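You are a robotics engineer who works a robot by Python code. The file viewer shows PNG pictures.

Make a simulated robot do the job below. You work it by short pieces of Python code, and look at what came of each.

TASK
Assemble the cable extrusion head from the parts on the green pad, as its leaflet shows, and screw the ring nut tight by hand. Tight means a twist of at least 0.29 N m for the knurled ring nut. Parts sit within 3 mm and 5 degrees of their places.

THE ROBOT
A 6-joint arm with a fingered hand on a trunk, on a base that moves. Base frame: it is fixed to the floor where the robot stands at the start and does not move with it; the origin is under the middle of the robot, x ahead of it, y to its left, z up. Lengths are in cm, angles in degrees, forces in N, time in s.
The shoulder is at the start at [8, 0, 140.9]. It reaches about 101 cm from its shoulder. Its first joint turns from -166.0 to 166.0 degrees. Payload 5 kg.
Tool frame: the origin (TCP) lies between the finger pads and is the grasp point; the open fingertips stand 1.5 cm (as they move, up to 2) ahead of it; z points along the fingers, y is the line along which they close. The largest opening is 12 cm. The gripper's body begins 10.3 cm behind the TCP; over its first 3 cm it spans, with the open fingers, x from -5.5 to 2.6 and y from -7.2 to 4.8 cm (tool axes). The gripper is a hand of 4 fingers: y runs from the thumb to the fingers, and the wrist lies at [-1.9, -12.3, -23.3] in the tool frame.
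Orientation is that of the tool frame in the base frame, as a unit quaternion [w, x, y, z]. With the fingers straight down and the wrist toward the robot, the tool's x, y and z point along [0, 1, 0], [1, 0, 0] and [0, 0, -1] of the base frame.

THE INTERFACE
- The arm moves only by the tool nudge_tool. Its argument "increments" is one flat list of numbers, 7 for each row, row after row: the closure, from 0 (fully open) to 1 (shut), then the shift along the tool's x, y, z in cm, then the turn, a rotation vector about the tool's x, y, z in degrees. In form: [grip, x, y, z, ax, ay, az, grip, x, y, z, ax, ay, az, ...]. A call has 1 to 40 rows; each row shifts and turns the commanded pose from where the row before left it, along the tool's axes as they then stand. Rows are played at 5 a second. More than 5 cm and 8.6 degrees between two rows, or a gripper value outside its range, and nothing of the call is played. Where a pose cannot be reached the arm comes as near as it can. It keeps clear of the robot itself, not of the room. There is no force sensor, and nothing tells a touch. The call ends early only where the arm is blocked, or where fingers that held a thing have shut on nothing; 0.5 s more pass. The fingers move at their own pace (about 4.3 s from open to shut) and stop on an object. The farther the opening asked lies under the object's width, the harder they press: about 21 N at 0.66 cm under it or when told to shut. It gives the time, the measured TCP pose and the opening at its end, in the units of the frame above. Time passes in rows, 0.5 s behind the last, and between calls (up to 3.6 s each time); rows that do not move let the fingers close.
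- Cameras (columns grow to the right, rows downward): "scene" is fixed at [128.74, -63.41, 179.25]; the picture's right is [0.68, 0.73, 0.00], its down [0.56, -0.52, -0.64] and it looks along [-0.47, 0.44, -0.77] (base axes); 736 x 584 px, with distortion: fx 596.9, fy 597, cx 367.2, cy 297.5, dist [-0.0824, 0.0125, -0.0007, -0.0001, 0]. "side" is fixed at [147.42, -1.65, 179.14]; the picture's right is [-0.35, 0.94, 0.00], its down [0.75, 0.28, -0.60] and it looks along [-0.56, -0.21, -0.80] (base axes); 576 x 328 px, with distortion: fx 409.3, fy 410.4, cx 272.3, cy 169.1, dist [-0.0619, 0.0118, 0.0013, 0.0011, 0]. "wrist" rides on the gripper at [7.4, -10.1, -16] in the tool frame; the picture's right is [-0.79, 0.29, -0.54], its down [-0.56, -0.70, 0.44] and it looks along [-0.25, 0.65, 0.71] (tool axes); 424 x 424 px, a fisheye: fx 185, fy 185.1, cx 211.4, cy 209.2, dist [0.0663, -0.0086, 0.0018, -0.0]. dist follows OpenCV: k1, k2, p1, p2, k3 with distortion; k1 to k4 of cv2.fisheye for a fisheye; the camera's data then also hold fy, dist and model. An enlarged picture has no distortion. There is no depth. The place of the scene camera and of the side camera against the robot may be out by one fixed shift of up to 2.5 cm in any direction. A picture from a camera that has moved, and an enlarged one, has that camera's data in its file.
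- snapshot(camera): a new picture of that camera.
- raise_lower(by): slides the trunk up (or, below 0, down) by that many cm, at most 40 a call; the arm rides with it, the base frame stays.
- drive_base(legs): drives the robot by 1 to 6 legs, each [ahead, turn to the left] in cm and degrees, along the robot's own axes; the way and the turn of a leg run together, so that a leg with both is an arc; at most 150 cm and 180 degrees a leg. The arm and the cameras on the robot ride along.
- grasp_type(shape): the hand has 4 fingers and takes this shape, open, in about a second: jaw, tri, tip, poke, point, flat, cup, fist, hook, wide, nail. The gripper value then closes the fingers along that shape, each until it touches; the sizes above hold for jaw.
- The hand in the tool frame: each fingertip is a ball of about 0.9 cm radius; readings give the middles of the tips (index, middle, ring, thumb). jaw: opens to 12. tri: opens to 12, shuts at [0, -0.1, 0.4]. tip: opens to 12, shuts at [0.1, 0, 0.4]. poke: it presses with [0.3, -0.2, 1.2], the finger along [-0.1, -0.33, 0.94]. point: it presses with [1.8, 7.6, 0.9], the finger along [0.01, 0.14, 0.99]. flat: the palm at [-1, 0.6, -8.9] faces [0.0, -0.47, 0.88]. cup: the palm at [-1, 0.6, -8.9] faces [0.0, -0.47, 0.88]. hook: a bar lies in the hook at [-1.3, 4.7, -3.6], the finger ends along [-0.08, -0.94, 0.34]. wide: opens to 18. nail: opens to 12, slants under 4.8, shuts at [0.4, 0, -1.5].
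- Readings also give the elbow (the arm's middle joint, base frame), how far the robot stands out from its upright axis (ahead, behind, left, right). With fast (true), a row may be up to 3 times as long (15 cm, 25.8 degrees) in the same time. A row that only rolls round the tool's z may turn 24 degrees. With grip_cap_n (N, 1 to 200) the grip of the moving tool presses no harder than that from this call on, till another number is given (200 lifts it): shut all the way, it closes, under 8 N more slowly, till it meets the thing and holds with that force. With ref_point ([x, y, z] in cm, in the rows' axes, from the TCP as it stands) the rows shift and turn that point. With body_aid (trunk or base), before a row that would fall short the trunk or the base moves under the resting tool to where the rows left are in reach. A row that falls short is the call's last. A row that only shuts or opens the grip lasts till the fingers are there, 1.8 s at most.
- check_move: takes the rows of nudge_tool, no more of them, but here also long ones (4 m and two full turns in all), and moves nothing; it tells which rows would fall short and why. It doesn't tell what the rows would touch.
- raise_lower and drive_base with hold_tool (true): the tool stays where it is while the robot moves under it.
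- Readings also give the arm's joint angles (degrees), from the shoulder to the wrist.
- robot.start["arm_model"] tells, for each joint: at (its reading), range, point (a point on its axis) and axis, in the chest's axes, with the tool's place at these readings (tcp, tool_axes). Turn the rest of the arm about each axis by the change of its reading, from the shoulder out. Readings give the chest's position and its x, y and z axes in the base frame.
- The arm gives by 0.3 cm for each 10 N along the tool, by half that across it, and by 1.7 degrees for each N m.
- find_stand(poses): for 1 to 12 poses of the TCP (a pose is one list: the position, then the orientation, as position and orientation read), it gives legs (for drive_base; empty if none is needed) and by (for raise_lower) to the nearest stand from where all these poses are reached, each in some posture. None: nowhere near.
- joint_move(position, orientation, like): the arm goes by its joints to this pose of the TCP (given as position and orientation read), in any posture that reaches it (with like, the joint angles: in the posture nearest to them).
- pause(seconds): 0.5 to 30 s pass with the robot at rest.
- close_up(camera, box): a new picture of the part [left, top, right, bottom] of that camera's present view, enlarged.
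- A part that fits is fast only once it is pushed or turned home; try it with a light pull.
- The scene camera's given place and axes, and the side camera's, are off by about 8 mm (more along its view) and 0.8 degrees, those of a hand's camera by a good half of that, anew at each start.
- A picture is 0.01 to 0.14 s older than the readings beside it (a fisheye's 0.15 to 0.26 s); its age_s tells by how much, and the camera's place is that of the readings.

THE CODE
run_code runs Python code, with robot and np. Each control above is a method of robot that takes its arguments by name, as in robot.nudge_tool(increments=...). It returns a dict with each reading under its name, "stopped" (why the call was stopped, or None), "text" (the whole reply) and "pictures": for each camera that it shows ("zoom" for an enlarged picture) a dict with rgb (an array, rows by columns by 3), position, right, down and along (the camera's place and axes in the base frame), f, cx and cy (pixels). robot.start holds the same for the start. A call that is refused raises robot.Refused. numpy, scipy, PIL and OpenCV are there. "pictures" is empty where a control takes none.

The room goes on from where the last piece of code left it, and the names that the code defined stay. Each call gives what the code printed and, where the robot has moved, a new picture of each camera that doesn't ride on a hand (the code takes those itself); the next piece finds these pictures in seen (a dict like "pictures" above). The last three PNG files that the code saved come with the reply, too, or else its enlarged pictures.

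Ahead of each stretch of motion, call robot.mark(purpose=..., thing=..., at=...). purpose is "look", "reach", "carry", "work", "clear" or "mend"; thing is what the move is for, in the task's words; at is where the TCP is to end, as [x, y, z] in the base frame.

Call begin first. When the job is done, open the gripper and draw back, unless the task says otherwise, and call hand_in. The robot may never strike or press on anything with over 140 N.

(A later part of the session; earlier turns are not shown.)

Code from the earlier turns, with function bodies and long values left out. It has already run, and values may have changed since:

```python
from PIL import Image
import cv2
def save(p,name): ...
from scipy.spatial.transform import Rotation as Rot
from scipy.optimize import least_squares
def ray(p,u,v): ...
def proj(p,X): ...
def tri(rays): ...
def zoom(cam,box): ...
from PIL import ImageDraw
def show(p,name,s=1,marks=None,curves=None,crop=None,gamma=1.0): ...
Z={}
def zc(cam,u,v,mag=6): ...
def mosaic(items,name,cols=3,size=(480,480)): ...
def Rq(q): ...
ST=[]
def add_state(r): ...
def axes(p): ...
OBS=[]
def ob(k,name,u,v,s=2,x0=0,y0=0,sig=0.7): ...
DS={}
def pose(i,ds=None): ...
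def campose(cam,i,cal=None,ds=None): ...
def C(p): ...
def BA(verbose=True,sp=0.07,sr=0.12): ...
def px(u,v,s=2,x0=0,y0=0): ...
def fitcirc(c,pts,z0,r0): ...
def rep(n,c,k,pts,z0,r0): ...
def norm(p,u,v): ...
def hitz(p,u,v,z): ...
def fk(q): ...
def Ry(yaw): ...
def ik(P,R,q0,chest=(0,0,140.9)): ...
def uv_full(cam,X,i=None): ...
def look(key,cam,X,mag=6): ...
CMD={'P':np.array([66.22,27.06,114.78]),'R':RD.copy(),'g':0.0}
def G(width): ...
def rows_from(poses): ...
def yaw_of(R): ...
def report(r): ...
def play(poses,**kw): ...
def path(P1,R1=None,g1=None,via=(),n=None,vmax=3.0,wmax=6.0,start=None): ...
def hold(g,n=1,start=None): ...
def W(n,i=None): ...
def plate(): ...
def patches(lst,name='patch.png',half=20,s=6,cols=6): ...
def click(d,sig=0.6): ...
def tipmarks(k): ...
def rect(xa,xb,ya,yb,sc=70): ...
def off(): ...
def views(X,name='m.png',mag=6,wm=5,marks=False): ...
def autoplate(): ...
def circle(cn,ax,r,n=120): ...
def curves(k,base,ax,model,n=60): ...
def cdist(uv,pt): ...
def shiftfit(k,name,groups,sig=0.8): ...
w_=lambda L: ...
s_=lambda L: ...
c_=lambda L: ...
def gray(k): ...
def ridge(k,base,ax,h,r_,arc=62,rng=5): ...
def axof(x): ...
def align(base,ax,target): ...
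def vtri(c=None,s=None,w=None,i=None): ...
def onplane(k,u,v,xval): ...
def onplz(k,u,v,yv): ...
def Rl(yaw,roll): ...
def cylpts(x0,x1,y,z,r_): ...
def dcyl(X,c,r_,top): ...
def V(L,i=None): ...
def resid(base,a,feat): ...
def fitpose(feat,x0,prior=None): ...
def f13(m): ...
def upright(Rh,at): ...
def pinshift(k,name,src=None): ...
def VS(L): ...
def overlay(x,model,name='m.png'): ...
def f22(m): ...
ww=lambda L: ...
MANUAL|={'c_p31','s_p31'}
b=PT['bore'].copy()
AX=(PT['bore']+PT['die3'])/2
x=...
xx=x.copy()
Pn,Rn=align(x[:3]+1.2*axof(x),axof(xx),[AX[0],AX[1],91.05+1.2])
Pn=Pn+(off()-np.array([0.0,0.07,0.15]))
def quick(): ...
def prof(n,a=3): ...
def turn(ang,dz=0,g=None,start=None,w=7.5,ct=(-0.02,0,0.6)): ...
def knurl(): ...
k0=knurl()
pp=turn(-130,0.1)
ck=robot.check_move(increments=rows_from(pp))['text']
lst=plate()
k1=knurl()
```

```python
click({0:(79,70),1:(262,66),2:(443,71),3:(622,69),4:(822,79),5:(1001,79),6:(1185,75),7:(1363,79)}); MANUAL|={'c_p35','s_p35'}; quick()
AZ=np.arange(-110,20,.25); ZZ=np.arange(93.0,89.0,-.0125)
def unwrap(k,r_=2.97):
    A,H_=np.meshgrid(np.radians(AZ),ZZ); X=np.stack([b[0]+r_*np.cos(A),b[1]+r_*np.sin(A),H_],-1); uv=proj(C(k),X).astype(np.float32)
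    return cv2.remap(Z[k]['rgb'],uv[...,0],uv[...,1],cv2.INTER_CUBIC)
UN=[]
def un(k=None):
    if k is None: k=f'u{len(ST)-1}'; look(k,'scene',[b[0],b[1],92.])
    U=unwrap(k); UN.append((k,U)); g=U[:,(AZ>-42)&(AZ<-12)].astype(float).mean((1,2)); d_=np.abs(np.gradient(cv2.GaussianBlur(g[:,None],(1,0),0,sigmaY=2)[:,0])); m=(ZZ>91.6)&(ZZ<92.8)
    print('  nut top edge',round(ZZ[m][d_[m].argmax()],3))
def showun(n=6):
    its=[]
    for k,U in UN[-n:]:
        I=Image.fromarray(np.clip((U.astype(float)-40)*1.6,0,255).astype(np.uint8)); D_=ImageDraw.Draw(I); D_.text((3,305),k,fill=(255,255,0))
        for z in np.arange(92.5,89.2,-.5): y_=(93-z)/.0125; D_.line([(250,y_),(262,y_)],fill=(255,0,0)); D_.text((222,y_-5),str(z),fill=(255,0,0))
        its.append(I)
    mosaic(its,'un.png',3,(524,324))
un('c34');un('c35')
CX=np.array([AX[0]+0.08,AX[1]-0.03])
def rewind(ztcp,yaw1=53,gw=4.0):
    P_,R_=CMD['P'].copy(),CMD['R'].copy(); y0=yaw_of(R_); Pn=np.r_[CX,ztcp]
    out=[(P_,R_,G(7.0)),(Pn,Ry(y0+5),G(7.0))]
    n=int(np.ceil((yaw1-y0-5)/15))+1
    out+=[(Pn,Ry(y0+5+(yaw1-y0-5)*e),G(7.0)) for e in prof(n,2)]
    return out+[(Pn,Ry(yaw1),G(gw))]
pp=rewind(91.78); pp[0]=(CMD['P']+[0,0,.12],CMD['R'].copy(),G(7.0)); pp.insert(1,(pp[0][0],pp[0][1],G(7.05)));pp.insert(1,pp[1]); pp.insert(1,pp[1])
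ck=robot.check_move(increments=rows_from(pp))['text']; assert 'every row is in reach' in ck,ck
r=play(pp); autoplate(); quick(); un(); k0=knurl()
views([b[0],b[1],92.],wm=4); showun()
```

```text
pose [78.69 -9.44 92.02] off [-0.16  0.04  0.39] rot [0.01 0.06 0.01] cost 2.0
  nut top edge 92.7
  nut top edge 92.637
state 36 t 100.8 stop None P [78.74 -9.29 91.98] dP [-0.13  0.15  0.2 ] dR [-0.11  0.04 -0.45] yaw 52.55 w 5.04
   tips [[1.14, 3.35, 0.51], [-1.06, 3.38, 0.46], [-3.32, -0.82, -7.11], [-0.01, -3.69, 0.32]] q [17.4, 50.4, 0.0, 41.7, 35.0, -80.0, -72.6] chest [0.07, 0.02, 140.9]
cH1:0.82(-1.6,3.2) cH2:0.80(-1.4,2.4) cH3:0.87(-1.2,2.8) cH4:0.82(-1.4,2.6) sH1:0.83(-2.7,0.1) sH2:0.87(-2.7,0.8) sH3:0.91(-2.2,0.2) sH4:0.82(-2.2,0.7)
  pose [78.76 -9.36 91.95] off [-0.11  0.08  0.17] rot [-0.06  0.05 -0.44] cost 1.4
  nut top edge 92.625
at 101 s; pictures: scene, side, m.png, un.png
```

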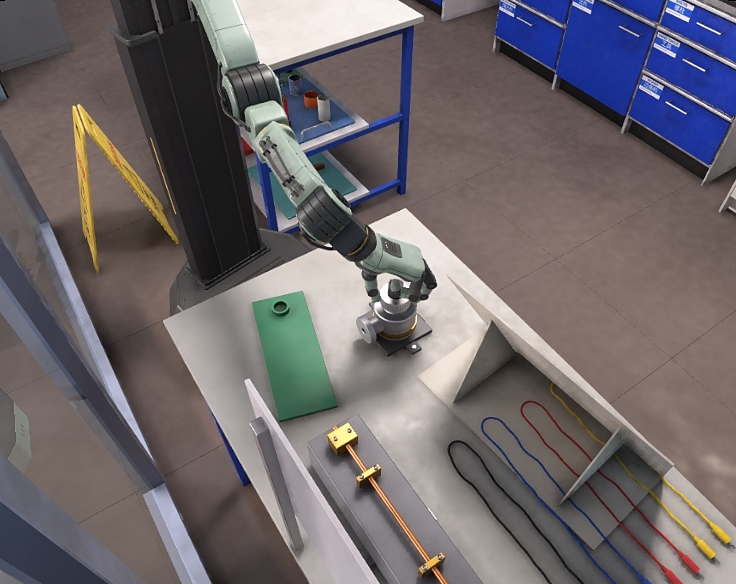

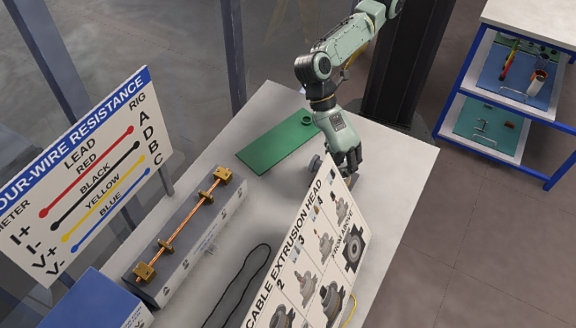

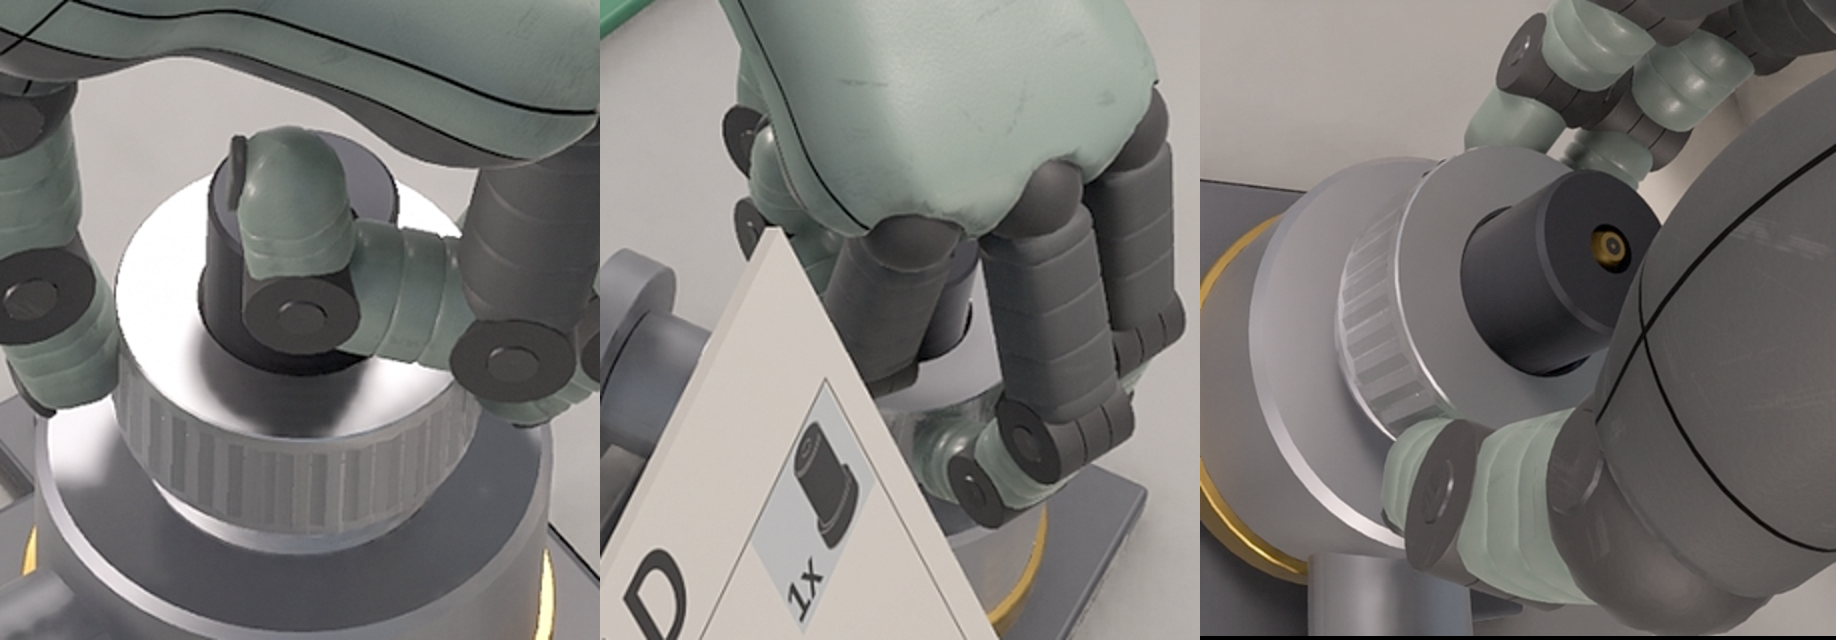

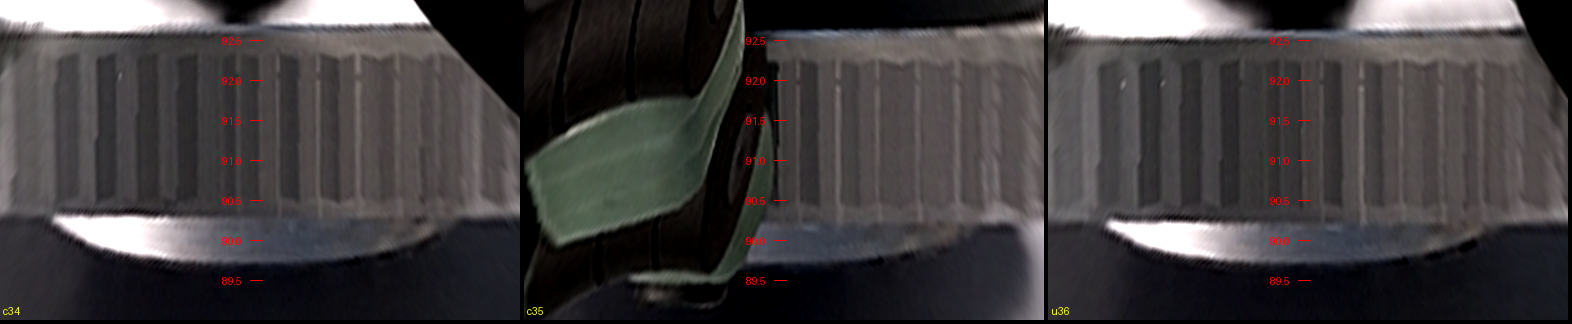

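```python
def phase(U):
    g=U[(ZZ<91.4)&(ZZ>90.6)].astype(float).mean((0,2)); g=g-cv2.GaussianBlur(g[None],(0,1),4)[0]; m=(AZ>=-42)&(AZ<-12)
    f=g[m].reshape(3,40).mean(0); return round((-42+f.argmax()*.25)%10,2)
def top(U):
    g=U[:,(AZ>-42)&(AZ<-12)].astype(float).mean((1,2)); d_=np.abs(np.gradient(cv2.GaussianBlur(g[:,None],(1,0),0,sigmaY=2)[:,0])); m=(ZZ>91.6)&(ZZ<92.8); return ZZ[m][d_[m].argmax()]
print([(k,phase(U)) for k,U in UN])
def stroke(ang=-135):
    ph0=phase(UN[-1][1]); r=play(turn(ang,ang/360*.2-0.02,ct=(0,0,0))); autoplate(); quick(); un()
    lag=yaw_of(pose(len(ST)-1)[1])-yaw_of(CMD['R']); slip=(phase(UN[-1][1])-ph0-ang+3)%10-3
    print('  lag',round(lag,2),'knurl behind (mod 10)',slip); return r,lag,slip
def back():
    P_,R_=CMD['P'].copy(),CMD['R'].copy(); y0=yaw_of(R_); Pn=P_+[0,0,.02]
    out=[(P_,R_,G(7.0))]+[(Pn,Ry(y0+(53-y0)*e),G(7.0)) for e in prof(11,3)]+[(Pn,Ry(53),G(4.0))]
    r=play(out); un(); print('  phase',phase(UN[-1][1])); return r
r,lag,slip=stroke()
if r['stopped'] is None and lag<.4 and abs(slip)<2.6:
    back(); r,lag,slip=stroke()
views([b[0],b[1],92.],wm=4); showun()
```

```text
[('c34', np.float64(9.25)), ('c35', np.float64(8.25)), ('u36', np.float64(8.25))]
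state 37 t 105.1 stop None P [78.92 -9.56 91.91] dP [ 0.05 -0.12  0.22] dR [-0.21 -0.24 -0.2 ] yaw -82.2 w 4.97
   tips [[1.21, 3.39, 0.53], [-1.06, 3.38, 0.46], [-3.26, -0.5, -7.73], [0.25, -3.58, 0.29]] q [-2.2, 48.1, 0.0, 46.3, -36.9, -89.9, 83.0] chest [0.2, -0.01, 140.78]
cH1:0.92(-0.7,-3.2) cH2:0.88(0.2,-3.7) cH3:0.90(-0.1,-3.8) cH4:0.92(0.2,-3.8) sH1:0.80(2.6,-0.8) sH2:0.86(3.1,-1.2) sH3:0.78(2.9,-1.6) sH4:0.77(3.3,-0.7)
  pose [78.85 -9.48 91.93] off [-0.03 -0.04  0.24] rot [-0.25 -0.29 -0.18] cost 1.7
  nut top edge 92.562
  lag -0.18 knurl behind (mod 10) 0.25
state 38 t 110.3 stop None P [78.69 -9.25 92.05] dP [-0.18  0.19  0.34] dR [-0.07  0.14 -0.3 ] yaw 52.7 w 5.14
   tips [[1.08, 3.47, 0.49], [-1.13, 3.48, 0.37], [-3.27, -0.81, -7.25], [0.12, -3.61, 0.42]] q [17.4, 50.4, 0.0, 41.6, 35.0, -79.9, -72.7] chest [-0.08, 0.01, 140.85]
  nut top edge 92.55
  phase 2.5
state 39 t 114.7 stop None P [78.86 -9.35 91.84] dP [-0.01  0.09  0.23] dR [-0.1  -0.24 -0.2 ] yaw -82.2 w 5.05
   tips [[1.08, 3.47, 0.49], [-1.13, 3.48, 0.37], [-3.35, -0.45, -7.78], [0.12, -3.61, 0.42]] q [-2.2, 48.4, 0.0, 45.6, -36.9, -89.5, 83.3] chest [0.07, 0.06, 140.89]
cH1:0.89(-0.2,1.7) cH2:0.78(0.4,1.6) cH3:0.91(0.2,1.1) cH4:0.86(0.2,1.3) sH1:0.76(-1.3,0.7) sH2:0.92(-2.1,1.1) sH3:0.96(-1.9,0.9) sH4:0.86(-1.6,0.9)
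  pose [78.9  -9.39 91.84] off [0.03 0.05 0.23] rot [-0.08 -0.2  -0.2 ] cost 0.8
  nut top edge 92.487
  lag -0.2 knurl behind (mod 10) 0.25
at 115 s; pictures: scene, side, m.png, un.png
```

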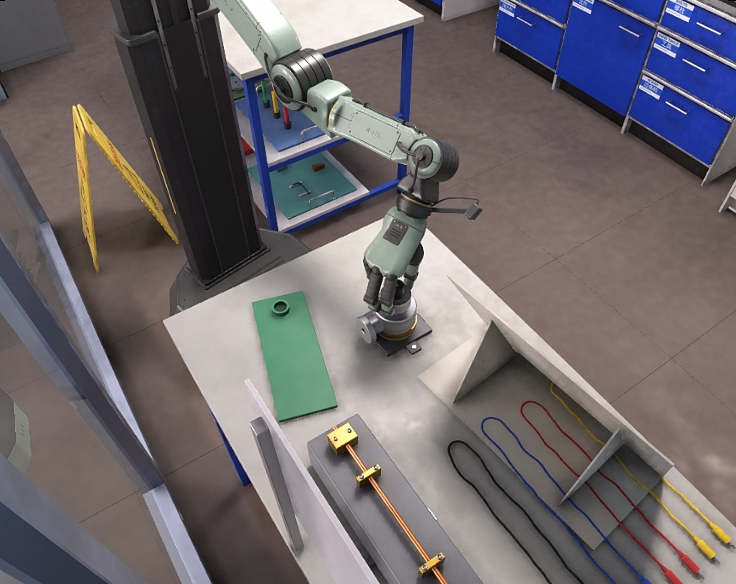

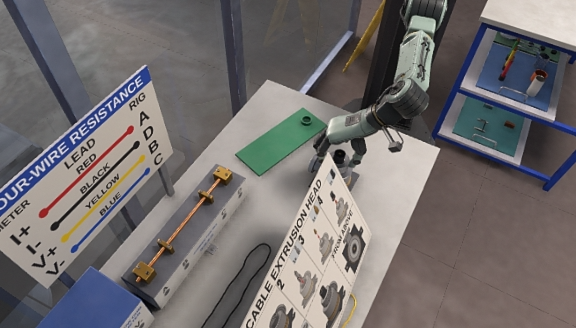

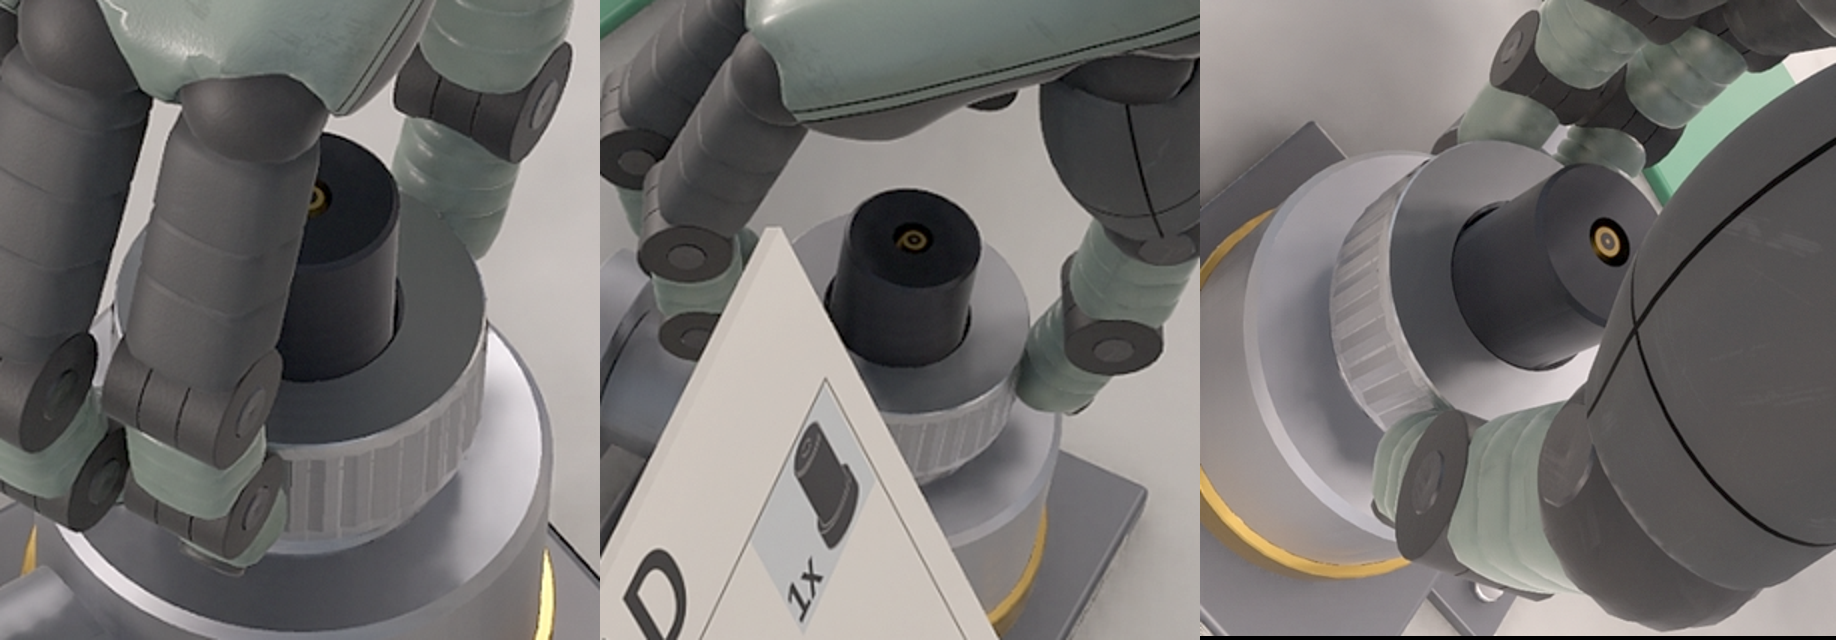

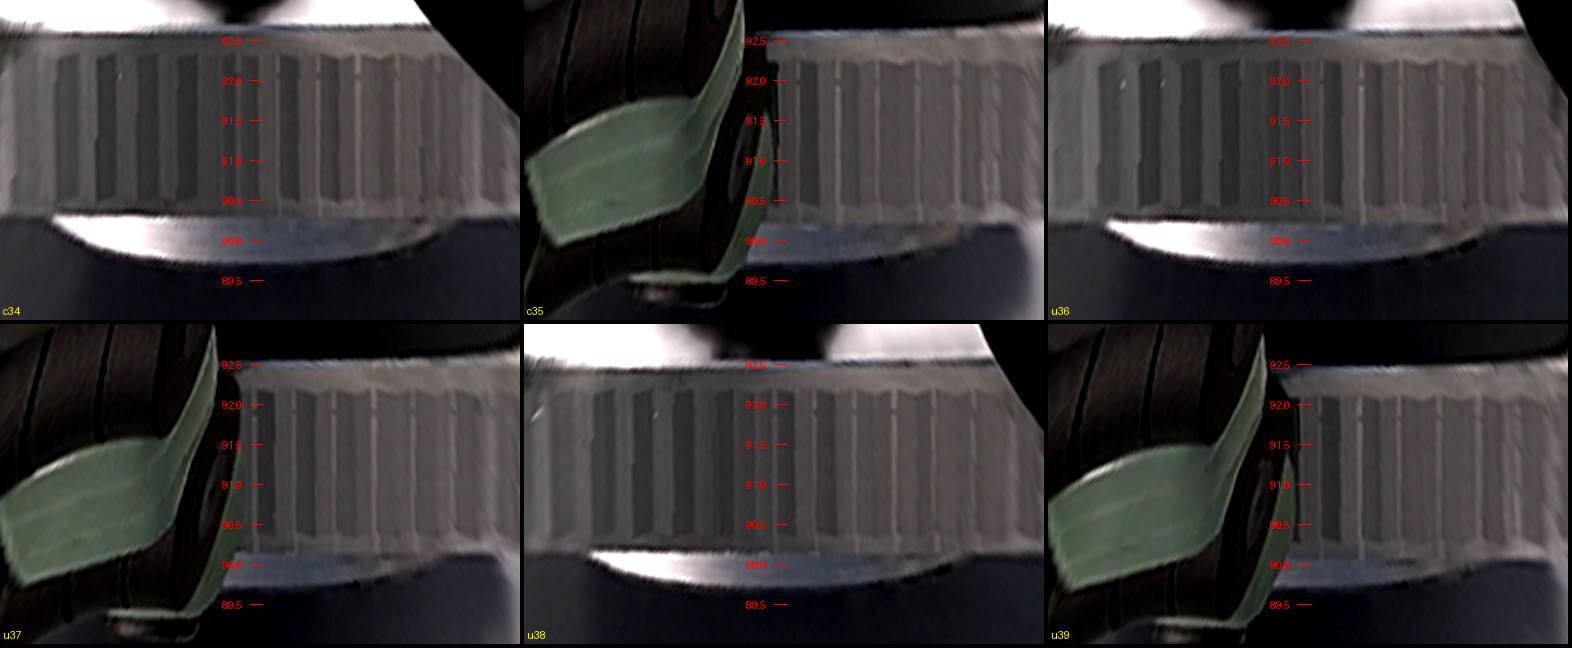

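```python
def back(cap=None,dz=0.02):
    P_,R_=CMD['P'].copy(),CMD['R'].copy(); y0=yaw_of(R_); Pn=P_+[0,0,dz]
    out=[(P_,R_,G(7.0))]+[(Pn,Ry(y0+(53-y0)*e),G(7.0)) for e in prof(14,4)]+[(Pn,Ry(53),G(4.0))]
    r=play(out,**({'grip_cap_n':cap} if cap else {})); un(); print('  phase',phase(UN[-1][1])); return r
for k in range(3):
    z0=top(UN[-1][1]); back(10); r,lag,slip=stroke()
    if r['stopped'] is not None or lag>.15 or abs(slip)>1.6 or z0-top(UN[-1][1])<.05: break
views([b[0],b[1],92.],wm=4); showun()
```

```text
state 40 t 120.9 stop None P [78.76 -9.38 91.83] dP [-0.11  0.06  0.2 ] dR [ 0.25  0.04 -0.09] yaw 52.91 w 5.11
   tips [[1.15, 3.42, 0.47], [-1.13, 3.48, 0.37], [-3.33, -0.74, -7.47], [0.12, -3.61, 0.42]] q [17.5, 50.3, 0.0, 41.6, 35.4, -79.9, -73.0] chest [0.05, 0.0, 140.85]
  nut top edge 92.087
  phase 7.5
state 41 t 125.3 stop None P [78.98 -9.44 91.69] dP [ 0.11 -0.    0.16] dR [ 0.04 -0.57  0.02] yaw -81.98 w 5.06
   tips [[1.19, 3.22, 0.48], [-1.11, 3.48, 0.48], [-3.24, -0.44, -7.69], [0.09, -3.75, 0.44]] q [-2.1, 48.2, 0.0, 45.8, -36.8, -89.2, 83.2] chest [0.05, -0.0, 140.79]
cH1:0.89(-1.1,-1.6) cH2:0.85(-1.3,-1.2) cH3:0.95(-0.9,-2.1) cH4:0.81(-1.1,-2.3) sH1:0.76(0.6,-1.3) sH2:0.84(0.1,-1.2) sH3:0.91(0.1,-1.8) sH4:0.89(0.8,-2.2)
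  pose [78.94 -9.45 91.74] off [ 0.06 -0.01  0.2 ] rot [ 0.03 -0.58  0.01] cost 0.8
  nut top edge 92.412
  lag 0.01 knurl behind (mod 10) 1.75
at 125 s; pictures: scene, side, m.png, un.png
```

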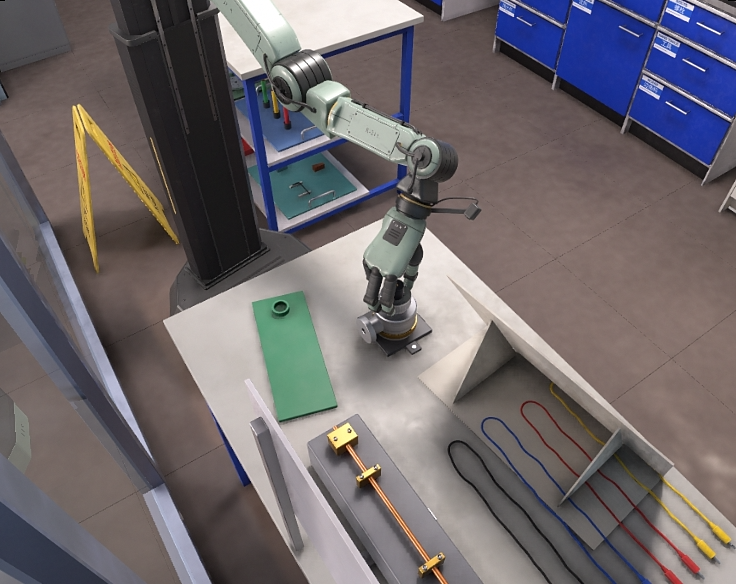

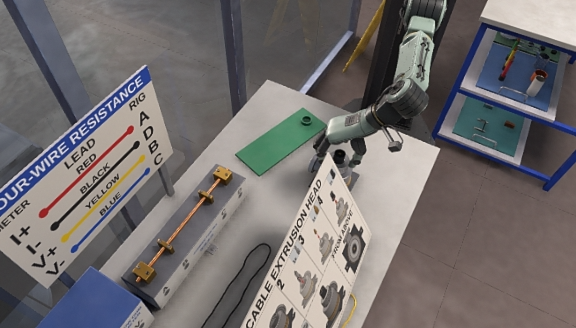

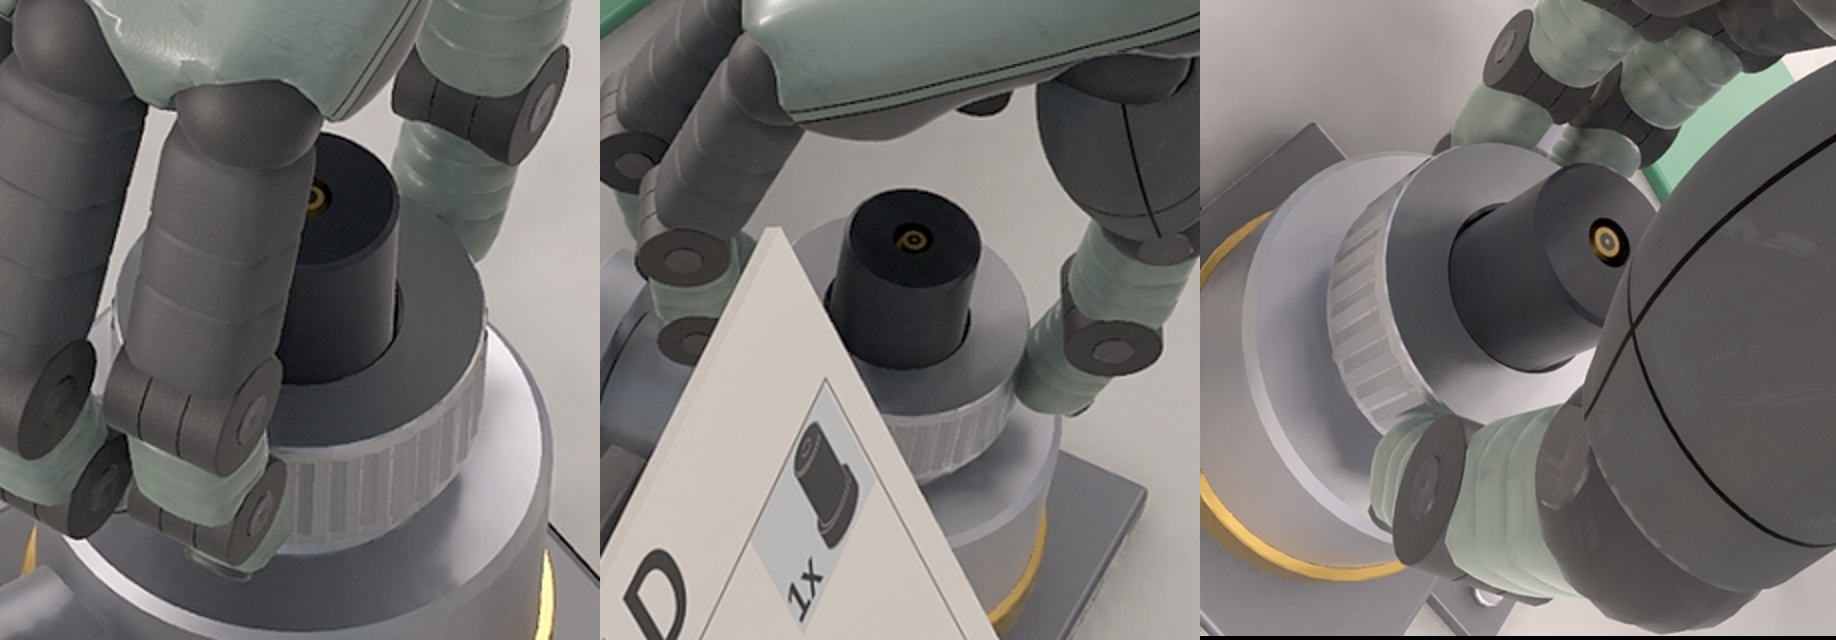

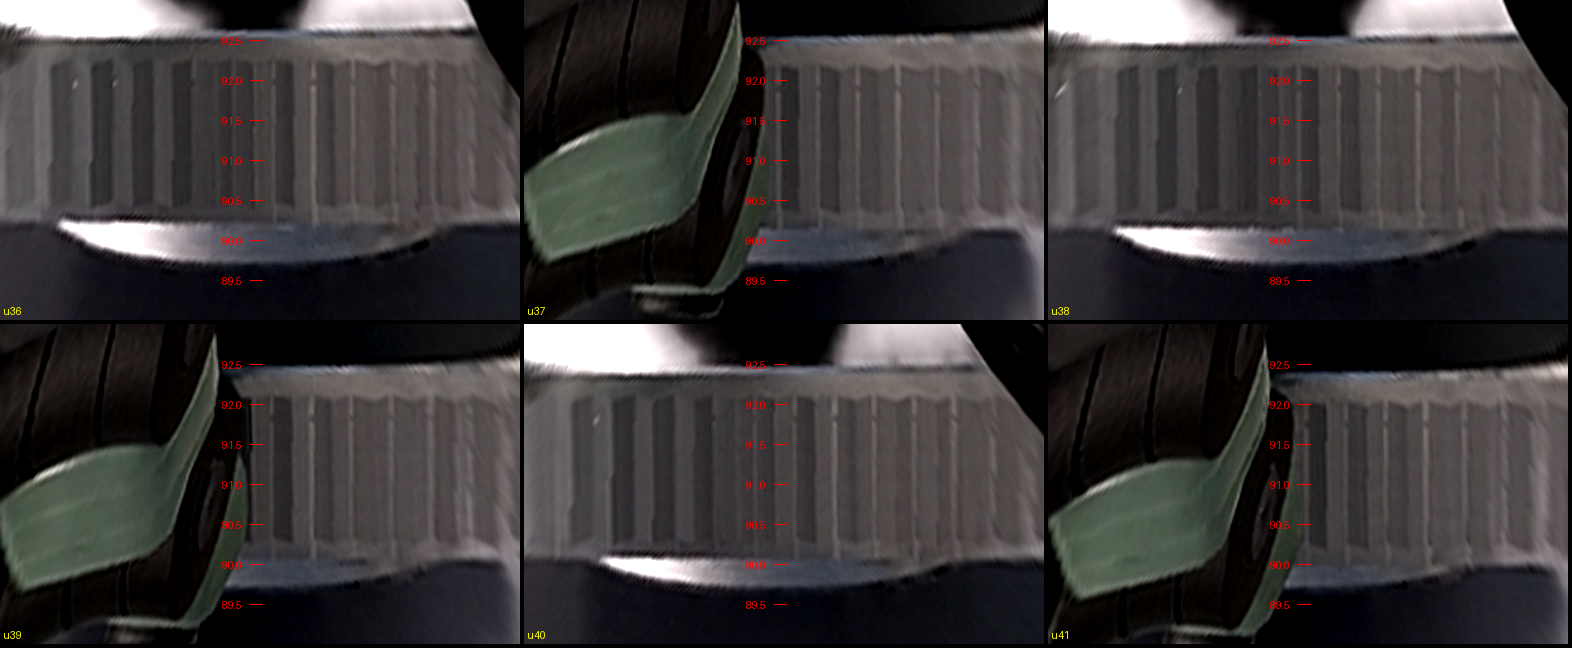

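```python
back(); r,lag,slip=stroke(-25)
if r['stopped'] is None and lag<.4 and abs(slip)<2.6:
    r,lag,slip=stroke(-110)
views([b[0],b[1],92.],wm=4); showun()
```

```text
state 42 t 130.9 stop None P [78.78 -9.47 91.58] dP [-0.09 -0.03  0.03] dR [ 0.07 -0.15 -0.09] yaw 52.91 w 5.21
   tips [[1.06, 3.43, 0.49], [-1.12, 3.48, 0.36], [-3.25, -0.8, -7.14], [-0.05, -3.61, 0.26]] q [17.5, 50.4, 0.0, 41.2, 35.3, -79.6, -73.2] chest [0.01, -0.02, 140.79]
  nut top edge 92.412
  phase 4.25
state 43 t 132.6 stop None P [78.83 -9.43 91.61] dP [-0.04  0.01  0.09] dR [ 0.06  0.1  -0.01] yaw 27.99 w 5.07
   tips [[1.06, 3.43, 0.49], [-1.11, 3.56, 0.46], [-3.4, -0.46, -7.79], [0.05, -3.65, 0.47]] q [15.6, 39.8, 0.0, 61.5, 25.6, -74.4, -44.5] chest [0.01, 0.13, 140.85]
cH1:0.67(0.4,-6.2) cH2:0.82(12.4,-0.2) cH3:0.65(0.2,-5.0) cH4:0.69(-0.6,-12.3) sH1:0.69(4.1,-1.7) sH2:0.83(4.1,-2.2) sH3:0.72(4.1,-1.8) sH4:0.79(4.1,-1.3)
  pose [78.94 -9.29 91.86] off [0.06 0.14 0.34] rot [-0.01  0.14 -0.01] cost 24.6
  nut top edge 92.375
  lag -0.01 knurl behind (mod 10) 0.5
state 44 t 136.5 stop None P [78.88 -9.35 91.55] dP [0.01 0.09 0.11] dR [-0.1  -0.24  0.15] yaw -81.85 w 5.08
   tips [[1.09, 3.31, 0.43], [-1.11, 3.38, 0.5], [-3.4, -0.46, -7.79], [-0.02, -3.64, 0.22]] q [-2.1, 48.4, 0.0, 45.0, -36.9, -88.9, 83.2] chest [0.02, -0.08, 140.84]
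cH1:0.97(-2.2,3.1) cH2:0.84(-2.7,3.6) cH3:0.82(-2.3,2.3) cH4:0.82(-2.4,3.2) sH1:0.85(-3.9,0.3) sH2:0.87(-3.2,0.8) sH3:0.81(-3.2,0.7) sH4:0.75(-3.8,0.6)
  pose [78.91 -9.47 91.53] off [ 0.04 -0.04  0.09] rot [-0.07 -0.2   0.13] cost 2.2
  nut top edge 92.337
  lag 0.13 knurl behind (mod 10) 0.25
at 136 s; pictures: scene, side, m.png, un.png
```

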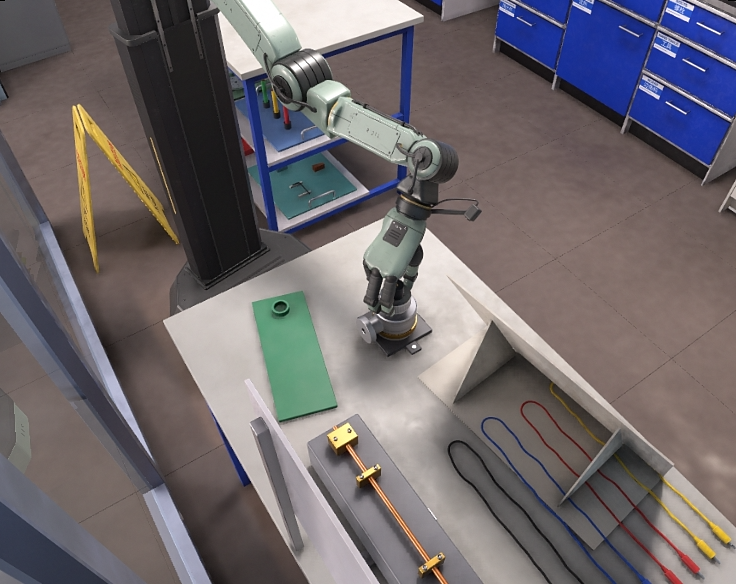

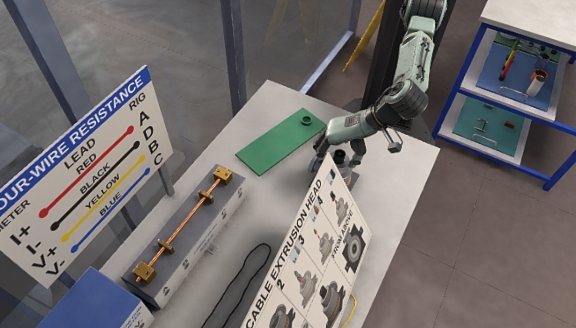

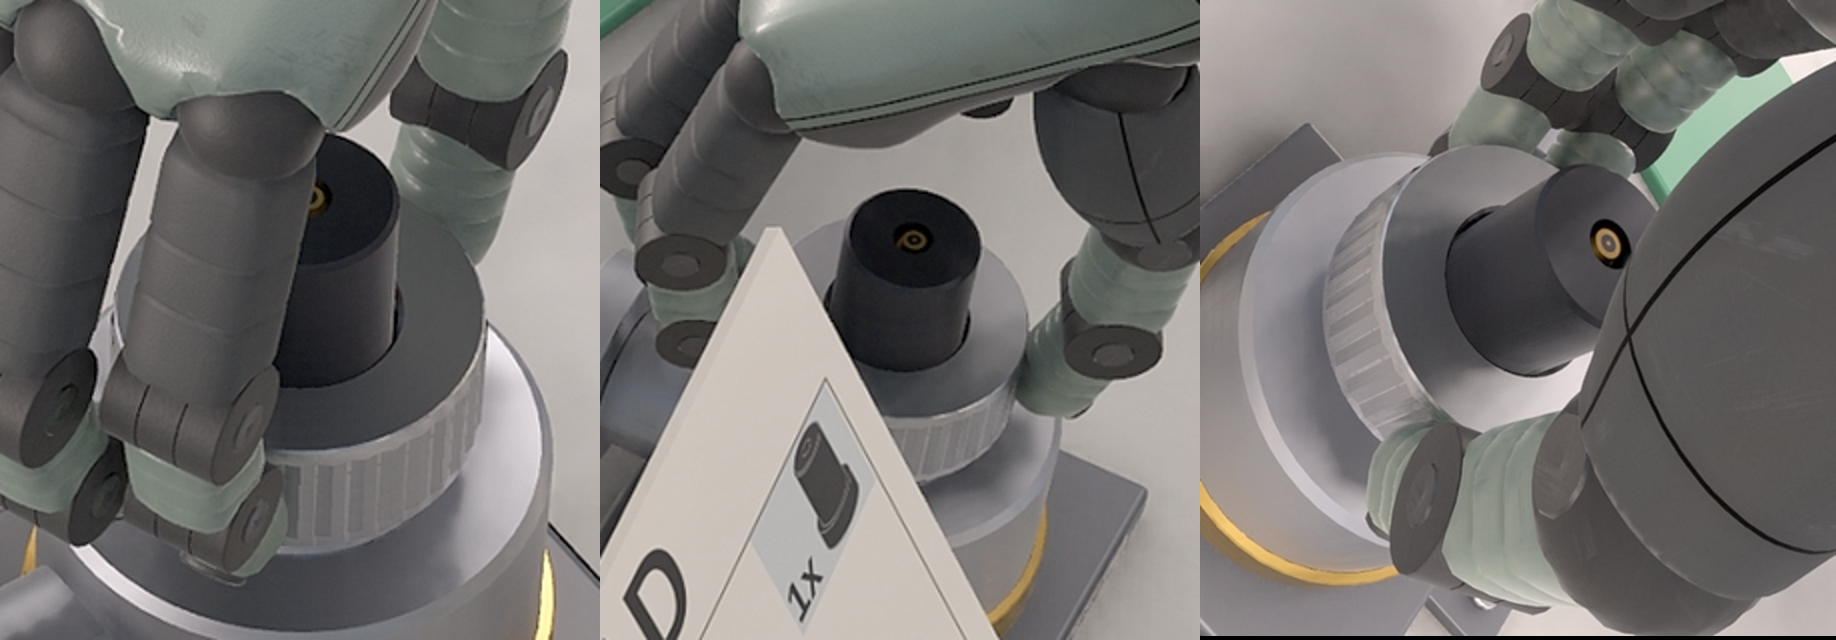

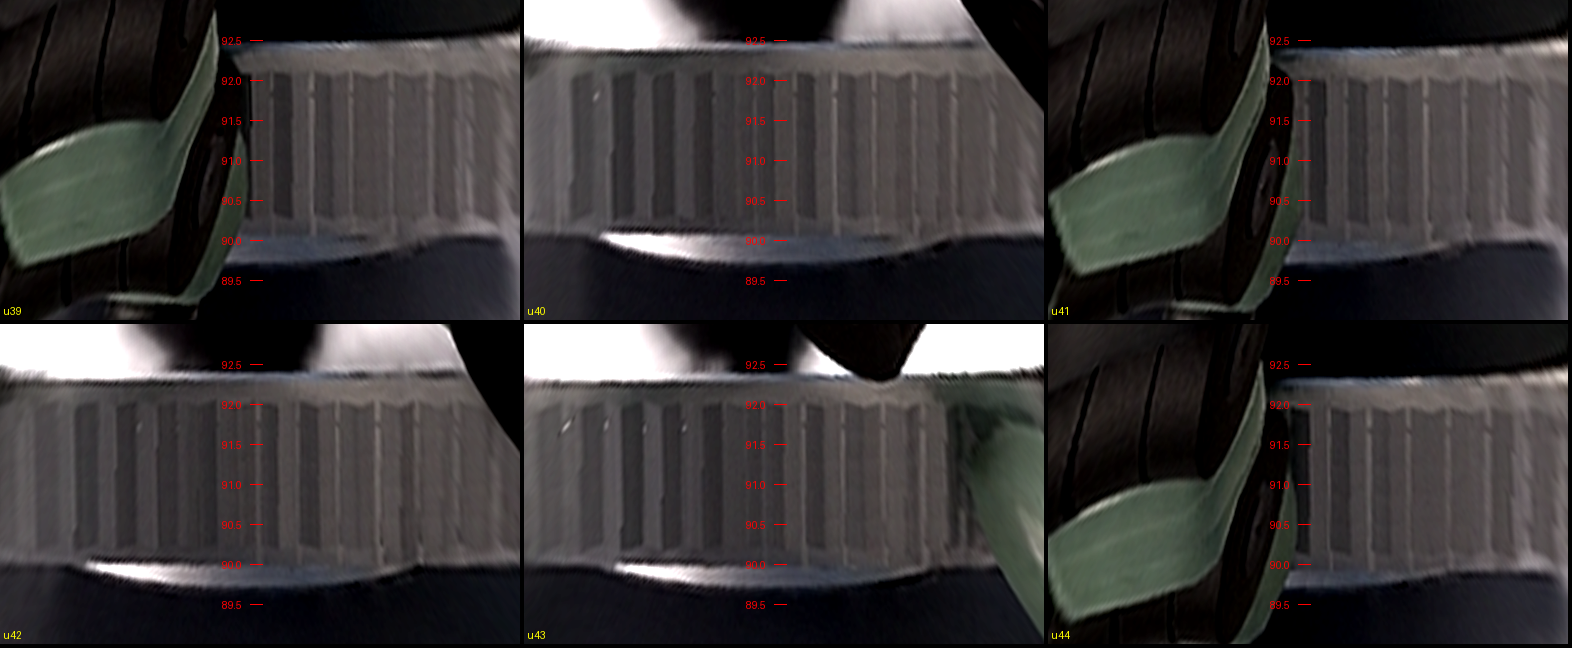

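```python
def tw(r):
    t=np.array(r['fingertips']); lag=yaw_of(Rq(r['orientation']))-yaw_of(CMD['R']); sh=(t[0,0]+t[1,0])/2-t[3,0]
    print('  arm lag',round(lag,2),'finger shear',round(sh,2)); return lag,sh
def part(ang,**kw):
    r=play(turn(ang,ang/360*.2-0.01,ct=(0,0,0),**kw)); knurl(); return (r,)+tw(r)
def showk(n=3):
    ks=sorted([k for k in Z if k[0]=='k'],key=lambda k:int(k[1:]))[-n:]; print(ks); mosaic([show(Z[k],'tmp.jpg',1.5,gamma=.9) for k in ks],'m2.png',3,(636,636))
r=back(); tw(r); knurl()
r,lag,sh=part(-70)
if r['stopped'] is None and lag<.4 and abs(sh)<.25:
    r,lag,sh=part(-65); un(); print(phase(UN[-1][1]))
views([b[0],b[1],92.],wm=4); showun(3); showk()
```

```text
state 45 t 142.1 stop None P [78.72 -9.55 91.54] dP [-0.15 -0.11  0.08] dR [ 0.07 -0.14 -0.2 ] yaw 52.8 w 5.33
   tips [[1.04, 3.56, 0.4], [-1.12, 3.63, 0.39], [-3.35, -0.92, -7.18], [-0.01, -3.5, 0.3]] q [17.6, 50.1, 0.0, 41.5, 35.3, -79.5, -73.3] chest [0.08, 0.01, 140.91]
  nut top edge 92.325
  phase 0.0
  arm lag -0.2 finger shear -0.03
state 46 t 144.9 stop None P [78.87 -9.38 91.48] dP [-0.    0.06  0.07] dR [ 0.14 -0.18 -0.25] yaw -17.25 w 5.13
   tips [[1.18, 3.41, 0.42], [-1.09, 3.52, 0.53], [-3.36, -0.45, -7.83], [0.08, -3.64, 0.27]] q [7.5, 32.6, 0.0, 74.1, -6.1, -70.0, 10.1] chest [0.03, 0.04, 140.91]
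  arm lag -0.25 finger shear -0.04
state 47 t 147.4 stop None P [78.76 -9.47 91.42] dP [-0.11 -0.03  0.06] dR [ 0.02 -0.34 -0.2 ] yaw -82.2 w 5.22
   tips [[1.03, 3.36, 0.36], [-1.03, 3.38, 0.43], [-3.36, -0.45, -7.83], [-0.08, -3.7, 0.34]] q [-2.1, 48.2, 0.0, 45.2, -36.8, -89.0, 83.6] chest [0.07, 0.01, 140.9]
  arm lag -0.2 finger shear 0.08
  nut top edge 92.262
0.0
['k45', 'k46', 'k47']
at 147 s; pictures: scene, side, m.png, un.png, m2.png
```

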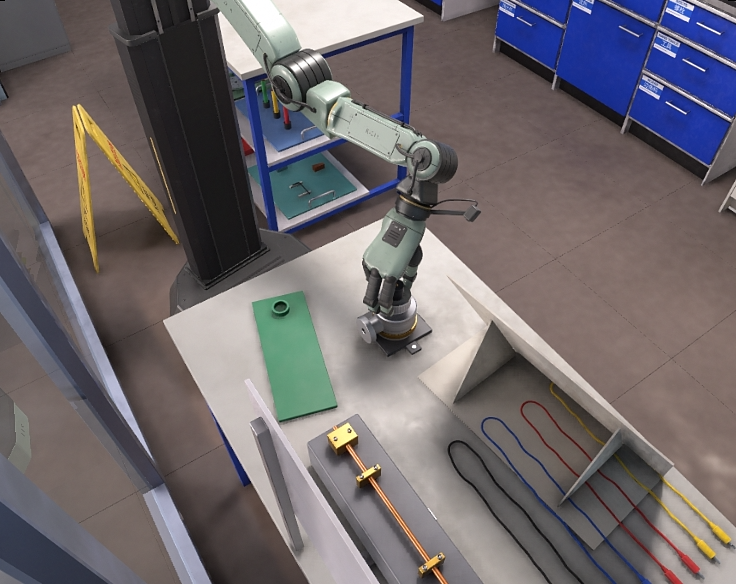

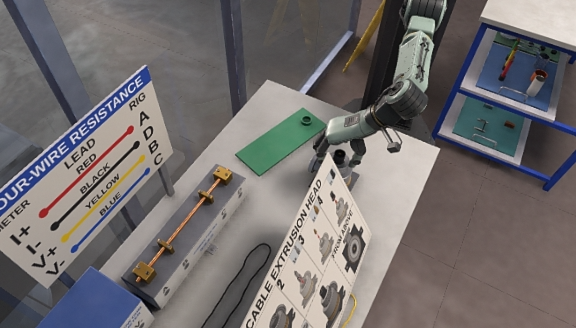

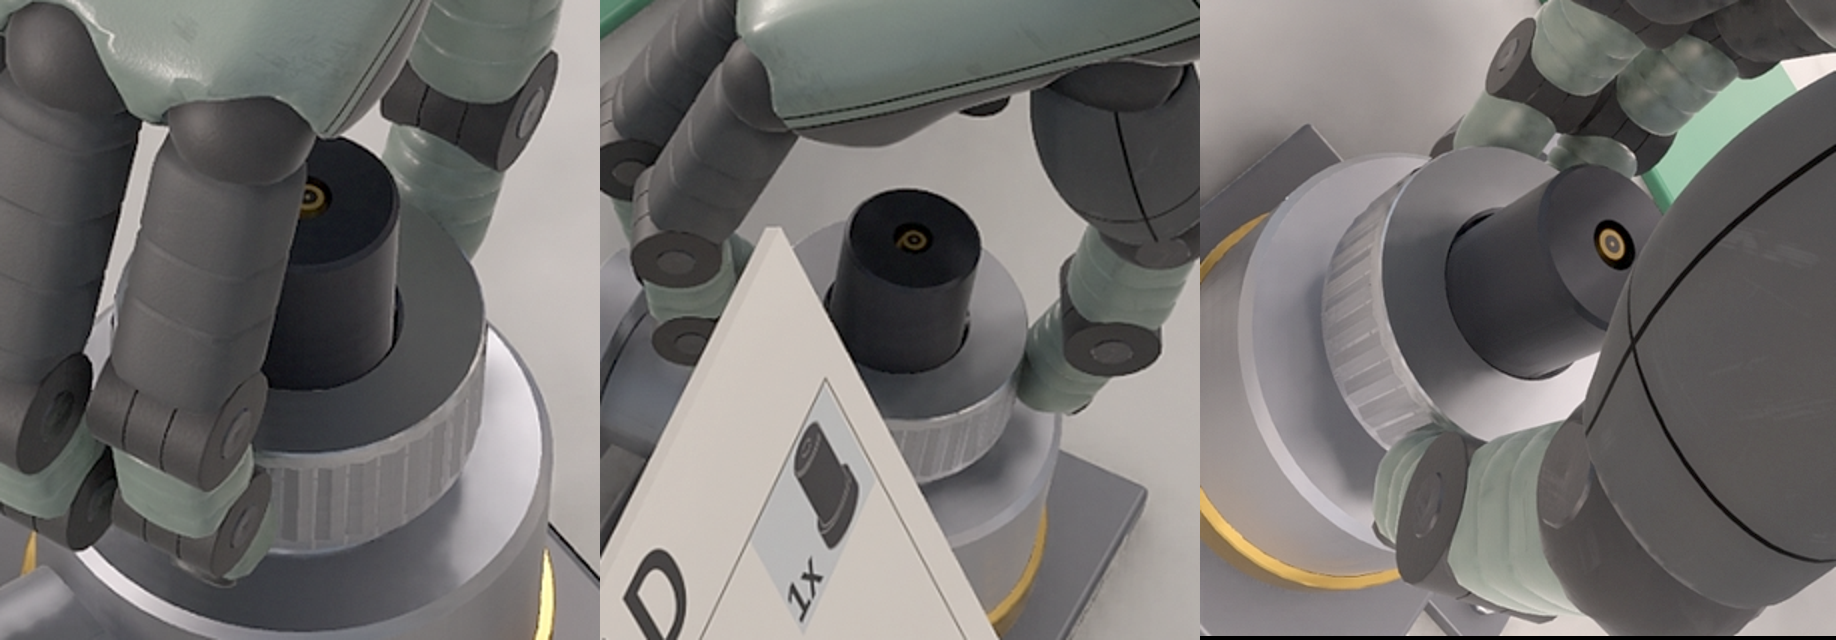

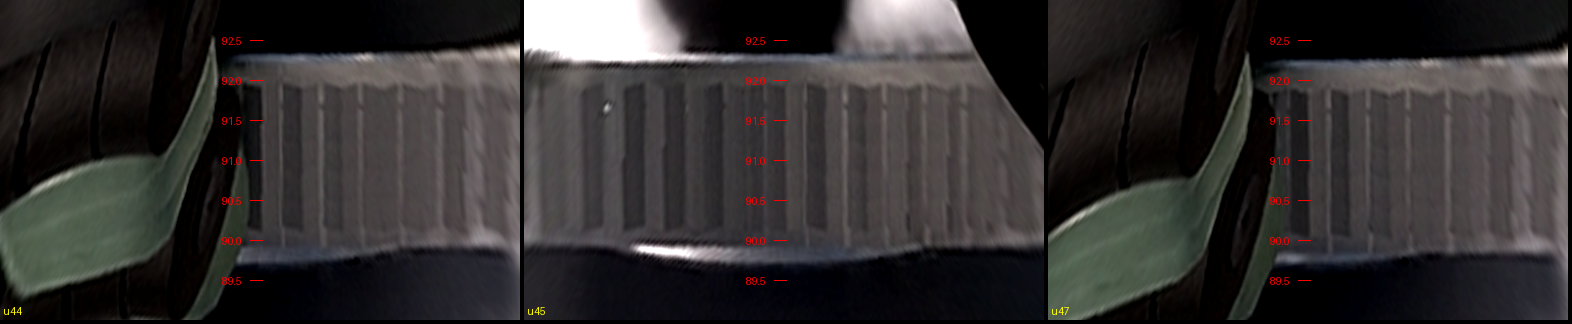

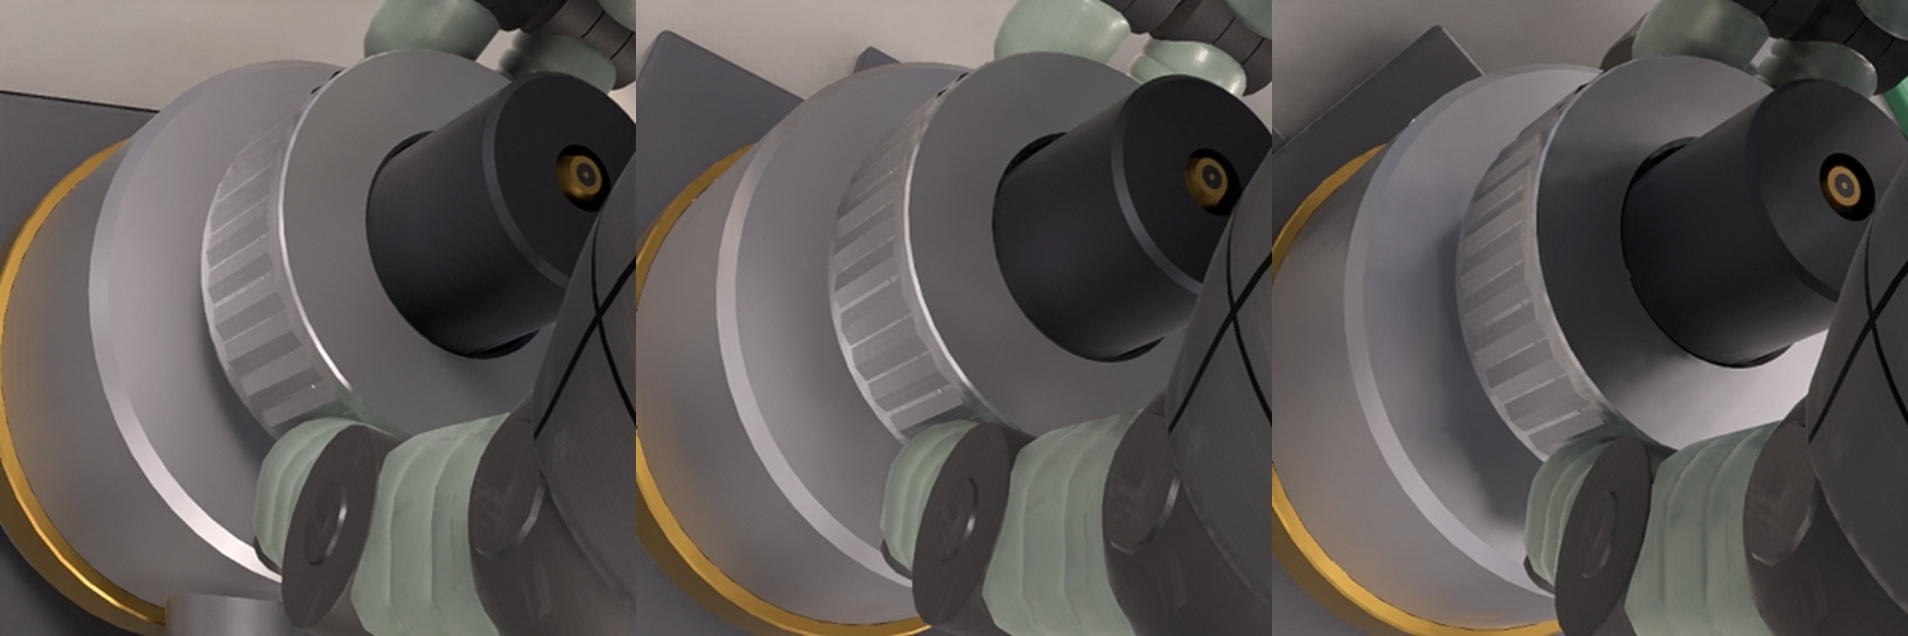

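```python
r=back(14); tw(r); knurl(); ph=phase(UN[-1][1])
r,lag,sh=part(-25); un(); sl=(phase(UN[-1][1])-ph+25+3)%10-3; print('slip',sl)
if r['stopped'] is None and lag<.3 and abs(sh)<.25 and abs(sl)<2.1:
    ph=phase(UN[-1][1]); r,lag,sh=part(-110); un(); print('slip',(phase(UN[-1][1])-ph+3)%10-3)
views([b[0],b[1],92.],wm=4); showun(3); showk()
```

```text
state 48 t 153.1 stop None P [78.68 -9.44 91.39] dP [-0.19 -0.    0.01] dR [ 0.22 -0.07  0.17] yaw 53.17 w 5.21
   tips [[1.09, 3.43, 0.52], [-1.07, 3.59, 0.46], [-3.3, -0.82, -7.2], [0.01, -3.5, 0.38]] q [17.6, 50.7, 0.0, 40.0, 35.6, -79.1, -73.9] chest [0.04, -0.01, 140.91]
  nut top edge 91.862
  phase 9.75
  arm lag 0.17 finger shear 0.0
state 49 t 154.7 stop None P [78.75 -9.36 91.47] dP [-0.12  0.08  0.11] dR [ 0.35 -0.08 -0.16] yaw 27.84 w 5.13
   tips [[1.09, 3.43, 0.52], [-1.07, 3.59, 0.46], [-3.25, -0.53, -7.83], [0.01, -3.5, 0.38]] q [15.6, 39.5, 0.0, 61.6, 25.8, -74.0, -44.5] chest [0.06, 0.01, 140.91]
  arm lag -0.16 finger shear 0.0
  nut top edge 92.237
slip 0.75
state 50 t 158.3 stop None P [78.82 -9.35 91.34] dP [-0.05  0.09  0.05] dR [-0.22 -0.13  0.02] yaw -81.98 w 5.04
   tips [[1.17, 3.32, 0.54], [-1.06, 3.47, 0.43], [-3.25, -0.53, -7.83], [0.04, -3.57, 0.3]] q [-2.2, 48.4, 0.0, 44.7, -37.0, -88.9, 83.5] chest [0.12, -0.01, 140.9]
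  arm lag 0.02 finger shear 0.01
  nut top edge 92.187
slip 0.25
['k48', 'k49', 'k50']
at 158 s; pictures: scene, side, m.png, un.png, m2.png
```

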